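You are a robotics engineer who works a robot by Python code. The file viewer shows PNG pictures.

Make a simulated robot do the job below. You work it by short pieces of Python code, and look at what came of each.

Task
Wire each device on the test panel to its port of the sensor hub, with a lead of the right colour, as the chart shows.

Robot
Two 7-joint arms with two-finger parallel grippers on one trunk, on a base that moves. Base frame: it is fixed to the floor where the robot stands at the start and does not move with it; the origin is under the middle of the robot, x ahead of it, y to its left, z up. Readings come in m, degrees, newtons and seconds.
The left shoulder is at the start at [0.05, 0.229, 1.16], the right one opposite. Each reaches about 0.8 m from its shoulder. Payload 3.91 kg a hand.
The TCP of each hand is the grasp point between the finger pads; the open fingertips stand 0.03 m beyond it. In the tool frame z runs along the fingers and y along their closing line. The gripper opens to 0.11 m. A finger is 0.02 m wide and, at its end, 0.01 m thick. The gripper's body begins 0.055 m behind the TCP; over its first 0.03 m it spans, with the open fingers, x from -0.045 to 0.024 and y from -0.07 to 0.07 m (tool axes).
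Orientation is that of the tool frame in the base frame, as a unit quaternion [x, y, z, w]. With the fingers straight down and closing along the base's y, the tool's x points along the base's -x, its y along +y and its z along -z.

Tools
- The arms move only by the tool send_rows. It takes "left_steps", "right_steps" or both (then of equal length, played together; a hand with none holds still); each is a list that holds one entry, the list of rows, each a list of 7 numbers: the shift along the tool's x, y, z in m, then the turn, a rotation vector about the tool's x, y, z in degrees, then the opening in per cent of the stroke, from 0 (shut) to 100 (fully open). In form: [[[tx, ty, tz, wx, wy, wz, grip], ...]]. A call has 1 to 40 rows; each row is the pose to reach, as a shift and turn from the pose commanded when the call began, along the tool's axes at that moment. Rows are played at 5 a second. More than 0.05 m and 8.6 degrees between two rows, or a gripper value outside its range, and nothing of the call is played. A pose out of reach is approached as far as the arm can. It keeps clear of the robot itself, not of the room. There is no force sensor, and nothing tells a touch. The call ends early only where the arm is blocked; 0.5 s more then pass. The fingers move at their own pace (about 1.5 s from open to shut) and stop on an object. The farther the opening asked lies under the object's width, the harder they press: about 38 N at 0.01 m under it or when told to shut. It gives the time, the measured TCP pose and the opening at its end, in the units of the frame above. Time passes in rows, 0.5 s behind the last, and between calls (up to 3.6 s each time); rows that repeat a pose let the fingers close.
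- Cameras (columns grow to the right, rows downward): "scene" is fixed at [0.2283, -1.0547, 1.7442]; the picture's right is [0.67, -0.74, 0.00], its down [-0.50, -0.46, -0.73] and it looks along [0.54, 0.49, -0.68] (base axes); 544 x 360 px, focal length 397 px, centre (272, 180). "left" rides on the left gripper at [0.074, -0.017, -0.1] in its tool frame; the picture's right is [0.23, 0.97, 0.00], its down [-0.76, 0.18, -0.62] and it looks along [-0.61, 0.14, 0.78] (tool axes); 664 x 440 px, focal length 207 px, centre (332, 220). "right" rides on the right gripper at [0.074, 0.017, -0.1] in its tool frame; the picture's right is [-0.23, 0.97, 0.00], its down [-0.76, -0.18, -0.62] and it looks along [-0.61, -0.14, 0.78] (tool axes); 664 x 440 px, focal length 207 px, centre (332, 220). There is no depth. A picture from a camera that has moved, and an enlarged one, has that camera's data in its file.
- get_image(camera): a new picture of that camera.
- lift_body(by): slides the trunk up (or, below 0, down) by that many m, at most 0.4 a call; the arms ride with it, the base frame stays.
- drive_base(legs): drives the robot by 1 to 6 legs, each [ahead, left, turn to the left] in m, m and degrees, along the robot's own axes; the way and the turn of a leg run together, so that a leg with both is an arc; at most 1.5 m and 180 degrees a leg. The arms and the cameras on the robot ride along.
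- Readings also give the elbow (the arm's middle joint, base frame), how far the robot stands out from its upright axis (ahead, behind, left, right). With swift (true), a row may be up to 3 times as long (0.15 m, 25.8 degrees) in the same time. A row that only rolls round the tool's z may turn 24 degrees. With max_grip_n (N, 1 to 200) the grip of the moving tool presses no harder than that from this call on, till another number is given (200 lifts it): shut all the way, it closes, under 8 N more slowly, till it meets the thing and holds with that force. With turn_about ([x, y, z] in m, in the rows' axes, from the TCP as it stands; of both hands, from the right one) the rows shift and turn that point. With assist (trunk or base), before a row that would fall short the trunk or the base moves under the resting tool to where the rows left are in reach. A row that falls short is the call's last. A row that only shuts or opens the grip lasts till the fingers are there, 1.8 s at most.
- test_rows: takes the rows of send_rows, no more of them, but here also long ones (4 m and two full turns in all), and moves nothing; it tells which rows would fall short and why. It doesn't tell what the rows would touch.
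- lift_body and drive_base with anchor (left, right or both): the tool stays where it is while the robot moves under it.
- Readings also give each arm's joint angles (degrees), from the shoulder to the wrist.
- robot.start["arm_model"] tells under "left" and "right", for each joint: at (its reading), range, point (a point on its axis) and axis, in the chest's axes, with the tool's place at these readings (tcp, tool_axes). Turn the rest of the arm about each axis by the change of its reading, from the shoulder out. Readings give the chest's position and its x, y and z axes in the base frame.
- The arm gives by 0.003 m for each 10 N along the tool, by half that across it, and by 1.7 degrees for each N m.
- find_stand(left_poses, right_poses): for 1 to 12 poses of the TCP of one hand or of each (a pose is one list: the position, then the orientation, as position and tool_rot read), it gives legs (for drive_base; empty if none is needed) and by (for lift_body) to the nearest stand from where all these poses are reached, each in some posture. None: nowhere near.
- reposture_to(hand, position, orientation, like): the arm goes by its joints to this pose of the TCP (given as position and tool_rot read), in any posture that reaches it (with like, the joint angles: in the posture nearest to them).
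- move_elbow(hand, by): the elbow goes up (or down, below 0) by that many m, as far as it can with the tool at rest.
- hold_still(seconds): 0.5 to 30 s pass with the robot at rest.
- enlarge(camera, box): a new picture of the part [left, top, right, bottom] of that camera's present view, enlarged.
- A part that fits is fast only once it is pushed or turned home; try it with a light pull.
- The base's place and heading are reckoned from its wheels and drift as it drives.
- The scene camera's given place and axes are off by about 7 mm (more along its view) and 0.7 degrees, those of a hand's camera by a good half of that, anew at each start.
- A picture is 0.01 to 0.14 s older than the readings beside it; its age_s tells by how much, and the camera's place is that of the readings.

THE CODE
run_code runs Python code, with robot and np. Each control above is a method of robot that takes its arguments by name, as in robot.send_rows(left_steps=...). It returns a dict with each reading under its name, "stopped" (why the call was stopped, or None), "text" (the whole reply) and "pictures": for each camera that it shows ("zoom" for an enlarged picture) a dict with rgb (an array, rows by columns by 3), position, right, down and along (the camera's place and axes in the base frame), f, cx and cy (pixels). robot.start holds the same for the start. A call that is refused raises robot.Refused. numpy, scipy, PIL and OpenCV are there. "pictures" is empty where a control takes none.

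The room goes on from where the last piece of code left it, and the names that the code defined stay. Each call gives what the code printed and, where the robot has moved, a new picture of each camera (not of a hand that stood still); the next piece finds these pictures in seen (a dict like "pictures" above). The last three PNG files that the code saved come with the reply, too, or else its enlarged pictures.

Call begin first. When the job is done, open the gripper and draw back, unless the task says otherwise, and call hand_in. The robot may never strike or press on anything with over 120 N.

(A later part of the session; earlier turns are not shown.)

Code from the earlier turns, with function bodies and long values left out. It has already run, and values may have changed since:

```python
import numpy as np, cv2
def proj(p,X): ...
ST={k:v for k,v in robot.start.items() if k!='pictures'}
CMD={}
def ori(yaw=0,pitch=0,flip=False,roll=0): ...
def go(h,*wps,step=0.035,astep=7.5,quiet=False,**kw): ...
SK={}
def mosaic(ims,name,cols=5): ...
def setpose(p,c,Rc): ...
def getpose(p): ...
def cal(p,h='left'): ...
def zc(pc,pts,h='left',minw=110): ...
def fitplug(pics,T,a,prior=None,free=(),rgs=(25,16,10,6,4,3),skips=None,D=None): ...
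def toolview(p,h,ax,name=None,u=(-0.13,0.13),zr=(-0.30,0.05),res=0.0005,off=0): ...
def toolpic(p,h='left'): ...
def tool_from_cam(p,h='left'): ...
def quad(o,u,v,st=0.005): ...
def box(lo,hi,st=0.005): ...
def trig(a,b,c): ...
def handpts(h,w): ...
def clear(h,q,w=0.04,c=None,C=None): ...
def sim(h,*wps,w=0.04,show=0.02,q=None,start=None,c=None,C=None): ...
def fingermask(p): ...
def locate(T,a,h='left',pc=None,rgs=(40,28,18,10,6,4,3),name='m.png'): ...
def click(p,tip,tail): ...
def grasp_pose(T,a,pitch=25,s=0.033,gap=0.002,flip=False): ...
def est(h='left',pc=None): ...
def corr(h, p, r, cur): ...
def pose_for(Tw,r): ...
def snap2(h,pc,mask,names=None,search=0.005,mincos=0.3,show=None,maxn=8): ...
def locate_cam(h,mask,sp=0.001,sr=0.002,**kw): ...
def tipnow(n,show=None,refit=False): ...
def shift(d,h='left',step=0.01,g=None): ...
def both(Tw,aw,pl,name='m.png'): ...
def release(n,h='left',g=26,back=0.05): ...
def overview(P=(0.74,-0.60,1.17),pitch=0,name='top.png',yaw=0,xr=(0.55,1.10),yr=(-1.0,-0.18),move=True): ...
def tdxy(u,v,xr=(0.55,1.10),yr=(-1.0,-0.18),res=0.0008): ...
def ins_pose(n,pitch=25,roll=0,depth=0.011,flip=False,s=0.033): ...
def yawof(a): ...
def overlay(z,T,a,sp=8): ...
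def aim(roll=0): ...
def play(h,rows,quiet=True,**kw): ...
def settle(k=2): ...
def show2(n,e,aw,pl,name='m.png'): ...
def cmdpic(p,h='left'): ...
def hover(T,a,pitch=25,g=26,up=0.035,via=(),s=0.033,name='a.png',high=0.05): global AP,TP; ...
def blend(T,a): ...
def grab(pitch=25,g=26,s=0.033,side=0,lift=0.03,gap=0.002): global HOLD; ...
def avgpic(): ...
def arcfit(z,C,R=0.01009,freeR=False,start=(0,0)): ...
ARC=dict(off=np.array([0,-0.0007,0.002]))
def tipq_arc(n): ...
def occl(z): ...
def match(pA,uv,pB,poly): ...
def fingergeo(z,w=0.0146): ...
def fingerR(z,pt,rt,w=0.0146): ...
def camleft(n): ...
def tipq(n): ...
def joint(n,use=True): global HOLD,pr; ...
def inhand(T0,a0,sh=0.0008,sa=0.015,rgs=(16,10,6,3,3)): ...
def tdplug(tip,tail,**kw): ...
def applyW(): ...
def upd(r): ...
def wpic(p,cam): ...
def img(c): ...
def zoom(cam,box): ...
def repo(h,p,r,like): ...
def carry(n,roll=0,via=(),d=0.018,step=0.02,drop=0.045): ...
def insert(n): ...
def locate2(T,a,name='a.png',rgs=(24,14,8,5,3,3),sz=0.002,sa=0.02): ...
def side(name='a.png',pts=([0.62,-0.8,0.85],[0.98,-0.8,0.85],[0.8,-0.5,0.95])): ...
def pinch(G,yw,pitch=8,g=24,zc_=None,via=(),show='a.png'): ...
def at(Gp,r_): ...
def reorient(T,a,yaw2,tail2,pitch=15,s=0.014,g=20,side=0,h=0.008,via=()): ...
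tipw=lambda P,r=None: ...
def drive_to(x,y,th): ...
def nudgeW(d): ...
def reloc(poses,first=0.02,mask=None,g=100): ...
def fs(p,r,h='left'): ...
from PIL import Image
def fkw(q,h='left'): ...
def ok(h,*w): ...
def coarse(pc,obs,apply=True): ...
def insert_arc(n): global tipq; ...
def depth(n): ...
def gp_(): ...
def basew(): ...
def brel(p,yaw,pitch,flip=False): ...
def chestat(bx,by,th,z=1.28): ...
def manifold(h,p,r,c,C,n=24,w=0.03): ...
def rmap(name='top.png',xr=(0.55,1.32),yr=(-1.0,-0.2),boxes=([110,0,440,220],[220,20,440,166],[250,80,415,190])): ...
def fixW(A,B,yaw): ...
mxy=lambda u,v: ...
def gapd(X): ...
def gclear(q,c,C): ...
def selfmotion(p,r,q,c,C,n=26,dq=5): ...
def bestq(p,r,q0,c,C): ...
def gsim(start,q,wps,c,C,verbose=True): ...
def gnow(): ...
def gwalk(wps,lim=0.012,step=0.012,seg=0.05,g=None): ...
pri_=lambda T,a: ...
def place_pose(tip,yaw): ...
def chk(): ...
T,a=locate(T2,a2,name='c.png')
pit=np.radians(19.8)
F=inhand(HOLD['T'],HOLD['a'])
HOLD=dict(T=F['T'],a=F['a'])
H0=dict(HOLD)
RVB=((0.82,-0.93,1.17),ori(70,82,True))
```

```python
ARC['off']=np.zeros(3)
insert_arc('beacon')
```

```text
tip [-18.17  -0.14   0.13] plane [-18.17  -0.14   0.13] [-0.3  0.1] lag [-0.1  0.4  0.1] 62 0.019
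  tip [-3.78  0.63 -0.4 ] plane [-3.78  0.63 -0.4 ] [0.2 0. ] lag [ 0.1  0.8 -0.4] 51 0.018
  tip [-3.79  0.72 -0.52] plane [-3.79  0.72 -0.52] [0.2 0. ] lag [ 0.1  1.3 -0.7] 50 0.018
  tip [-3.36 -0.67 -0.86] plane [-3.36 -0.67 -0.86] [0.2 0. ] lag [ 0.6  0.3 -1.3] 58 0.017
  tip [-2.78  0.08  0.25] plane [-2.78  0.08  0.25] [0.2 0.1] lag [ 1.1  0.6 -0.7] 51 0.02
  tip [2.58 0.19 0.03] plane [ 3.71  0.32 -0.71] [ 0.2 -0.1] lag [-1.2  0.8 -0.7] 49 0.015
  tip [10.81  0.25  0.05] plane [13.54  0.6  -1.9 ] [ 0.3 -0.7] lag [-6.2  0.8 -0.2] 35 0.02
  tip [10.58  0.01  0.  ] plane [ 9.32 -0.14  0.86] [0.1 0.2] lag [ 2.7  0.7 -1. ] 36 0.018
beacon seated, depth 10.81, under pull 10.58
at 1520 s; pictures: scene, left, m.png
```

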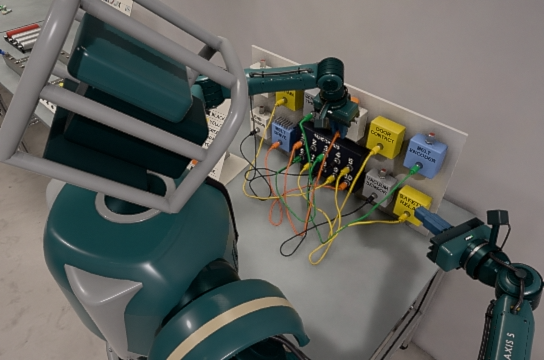

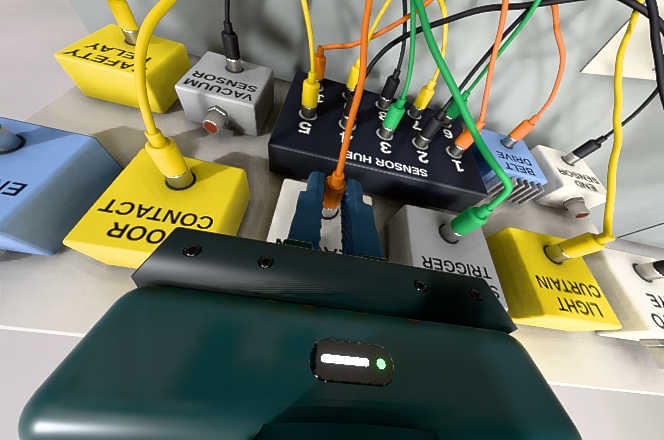

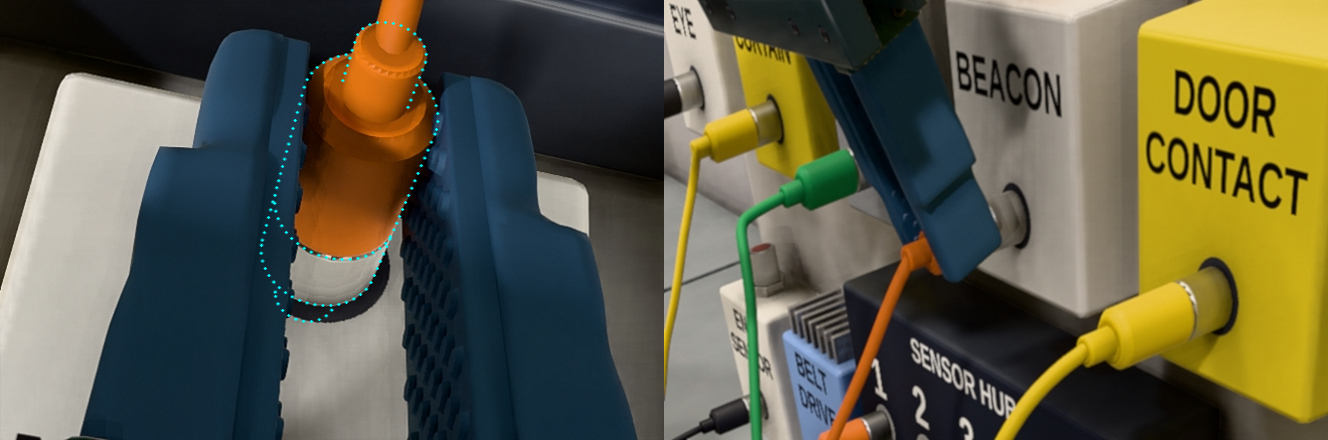

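```python
release('beacon',g=26,back=0.05)
go('right',((0.74,-1.05,1.18),ori(75,75,True)),quiet=True)
tiles={}
def inspect_from(P,r,names):
    sim('left',(P,r,100),w=0.11,show=0.03);ok('left',(P,r));go('left',(P,r,100),step=0.02,quiet=True);settle()
    pc=cal(img('left'))
    for n in names:
        uv=np.ravel(proj(pc,SK[n]-[0.012,0,0]))
        if not(20<uv[0]<644 and 20<uv[1]<420): print(n,'out of view');continue
        z=zc(pc,[SK[n]+[0.004,0,0],SK[n]-[0.045,0,0]]);u,v=np.ravel(proj(z,SK[n]-[0.012,0,0]));s=int(0.028*z['f']/np.linalg.norm(SK[n]-z['position']))
        t=cv2.getRectSubPix(z['rgb'],(2*s,2*s),(float(u),float(v)));t=cv2.resize(t[::-1,::-1],(260,260),interpolation=cv2.INTER_CUBIC)
        cv2.putText(t,n,(4,18),0,0.6,(255,0,255),2);tiles[n]=t
go('left',((0.90,-0.58,1.24),ori(0,22),60),quiet=True)
inspect_from((0.93,-0.53,1.25),ori(0,22),['scan','beacon','1','2','3','4','5'])
inspect_from((0.93,-0.33,1.25),ori(0,22),['photo','light','end','drive'])
inspect_from((0.92,-0.75,1.25),ori(0,22),['door','enc','vac','safety'])
mosaic([tiles[n] for n in ['photo','light','scan','beacon','door','enc','end','drive','vac','safety','1','2','3','4','5'] if n in tiles],'a.png',5)
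```

```text
sim err 0.0000 margin 12 q [  95.   52.  -70.  100.   77. -102.   59.] {}
sim err 0.0000 margin 13 q [ 93.  77. -66.  96.  81. -97.  31.] {}
sim err 0.0000 margin 10 q [  98.   15.  -74.   77.   71. -103.   72.] {}
at 1535 s; pictures: scene, right, left, a.png
```

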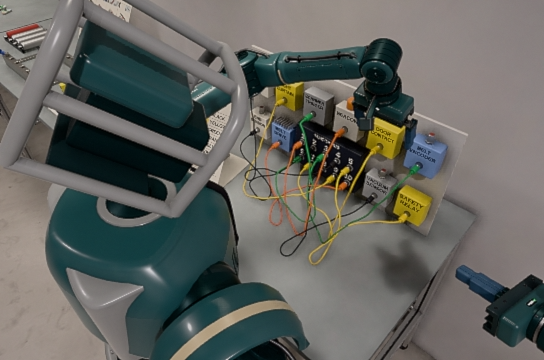

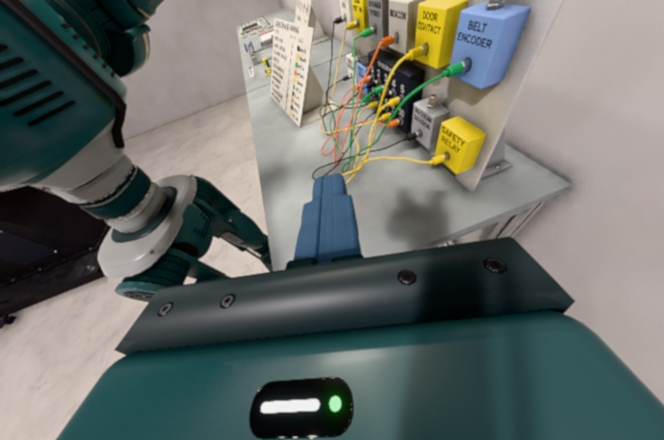

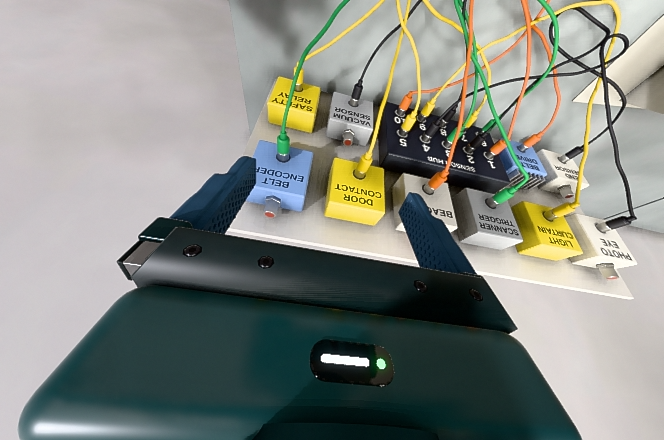

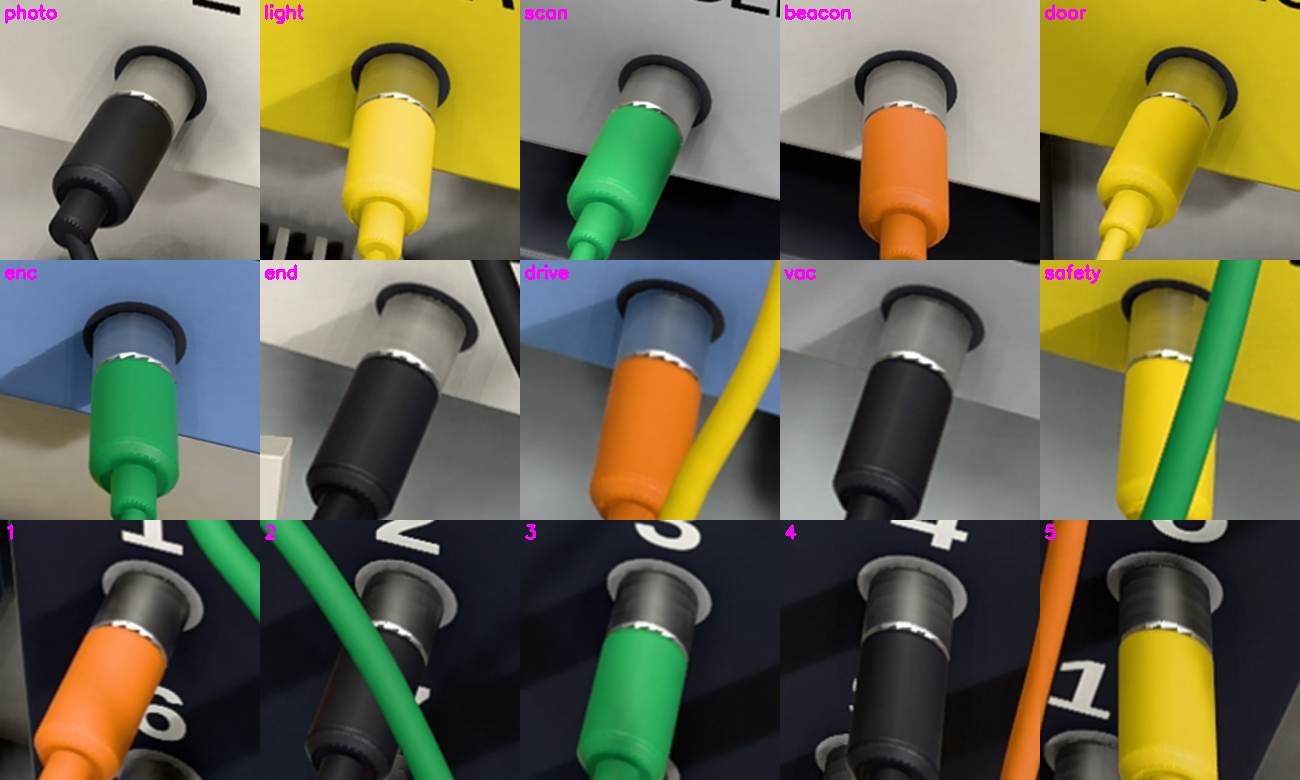

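```python
go('left',((0.84,-0.66,1.22),ori(0,25),100),quiet=True)
inspect_from((0.83,-0.54,1.16),ori(0,25),['6','7','8','9','10'])
mosaic([tiles[n] for n in ['6','7','8','9','10'] if n in tiles],'a.png',5)
w=((0.76,-0.53,1.22),ori(-8,22),100);sim('left',w,w=0.11,show=0.03);ok('left',w);go('left',w,quiet=True);settle()
pc=cal(img('left'));ps=[pc]+[setpose(zoom('left',bx),*getpose(pc)) for bx in ([120,0,360,160],[300,0,540,160],[120,90,360,250],[300,90,540,250])]
S=3;big=cv2.resize(pc['rgb'],None,fx=S,fy=S,interpolation=cv2.INTER_CUBIC)
for p_,bx in zip(ps[1:],([120,0,360,160],[300,0,540,160],[120,90,360,250],[300,90,540,250])):
    k=pc['f']/p_['f'];M=np.array([[k*S,0,(pc['cx']-p_['cx']*k)*S],[0,k*S,(pc['cy']-p_['cy']*k)*S]])
    wi=cv2.warpAffine(p_['rgb'],M,big.shape[1::-1],flags=cv2.INTER_CUBIC);m=cv2.erode(cv2.warpAffine(np.ones(p_['rgb'].shape[:2],np.uint8),M,big.shape[1::-1]),np.ones((5,5)))>0;big[m]=wi[m]
Image.fromarray(big[0:250*S,120*S:560*S][::-1,::-1]).save('b.png')
```

```text
sim err 0.0000 margin 15 q [ 94.  62. -83. 129.  73. -93.  80.] {}
sim err 0.0000 margin 6 q [ 102.   66.  -74.  138.   91. -100.   78.] {}
at 1541 s; pictures: scene, left, a.png, b.png
```

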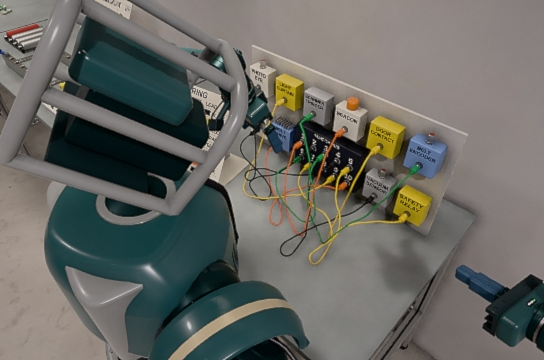

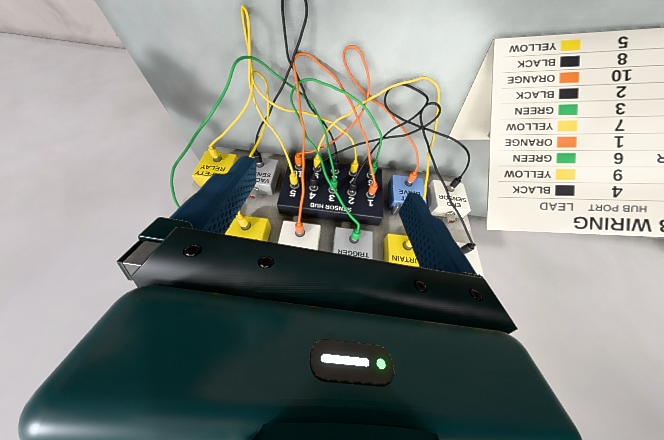

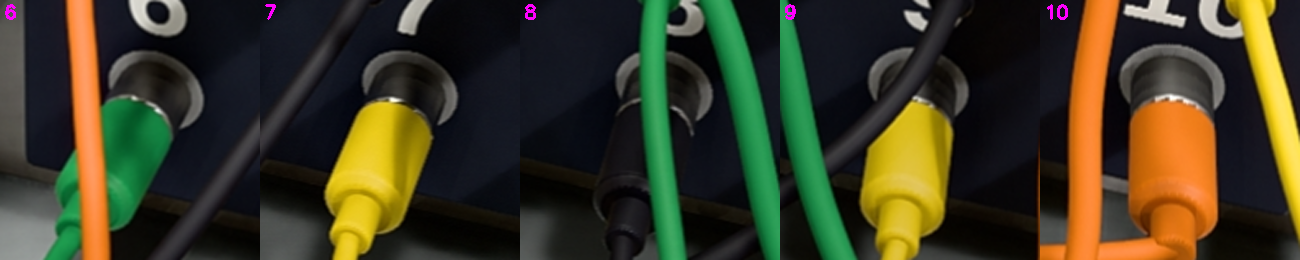

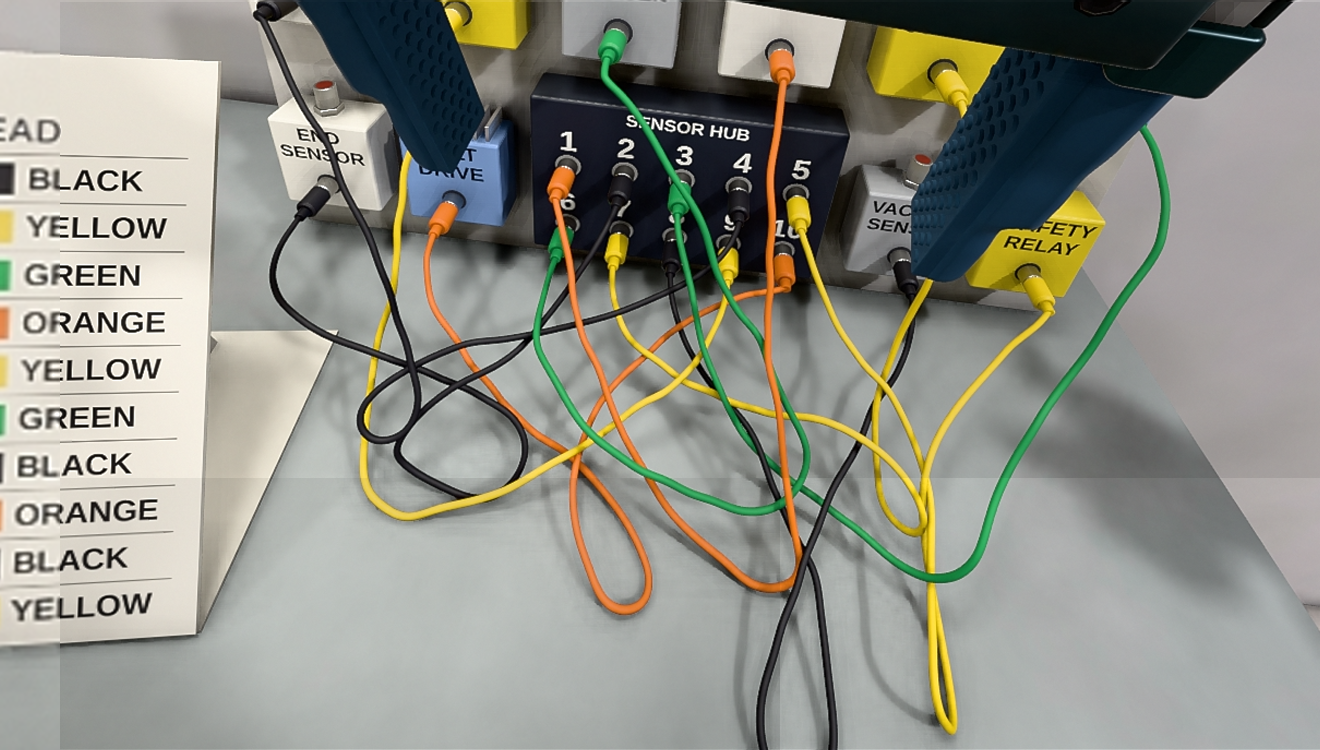

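```python
go('right',(None,None,100),quiet=True)
b,t=basew();drive_to(b[0]-0.40,b[1],t)
upd(robot.hold_still(seconds=2))
print(ST['left_position'],ST['right_position'],ST['left_width'],ST['right_width'])
Image.fromarray(zoom('scene',[110,55,250,200])['rgb']).save('a.png')
Image.fromarray(zoom('scene',[225,40,480,280])['rgb']).save('b.png')
```

```text
base [-0.0785, -0.719, -7.3] None
world [-0.0507 -0.6704  0.    ]
[ 0.3448 -0.5239  1.219 ] [ 0.3363 -1.045   1.1784] 0.1099 0.1097
at 1548 s; pictures: scene, right, left, a.png, b.png
```

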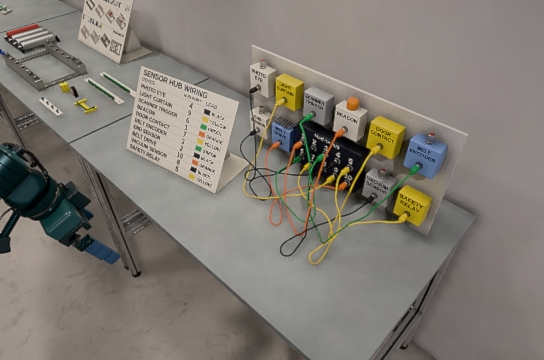

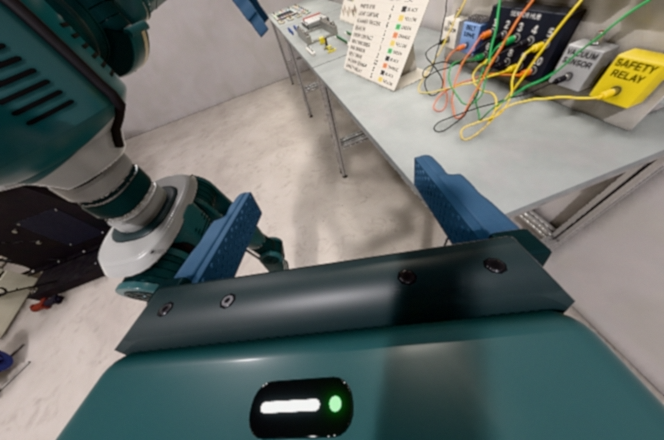

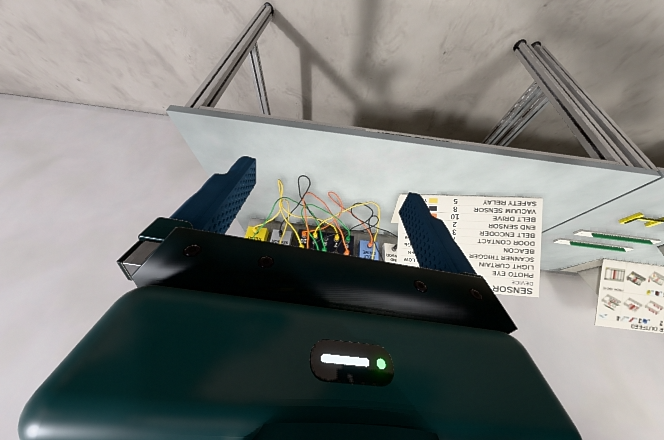

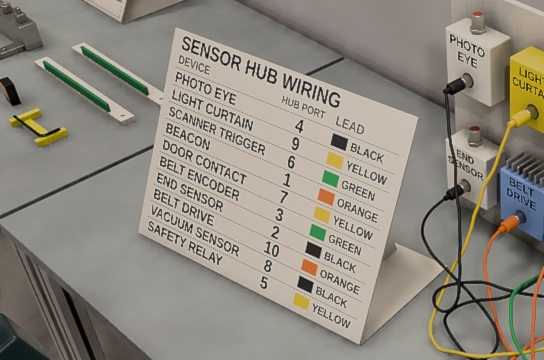

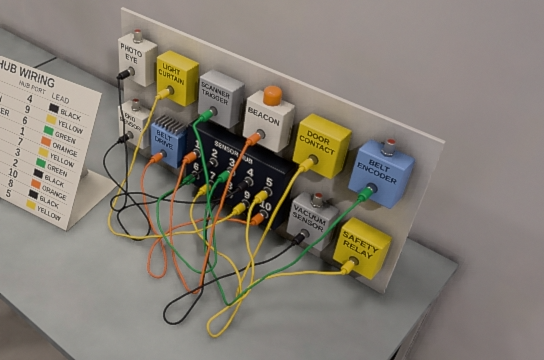

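Request:
hand_in()

```text
Handed in.
```

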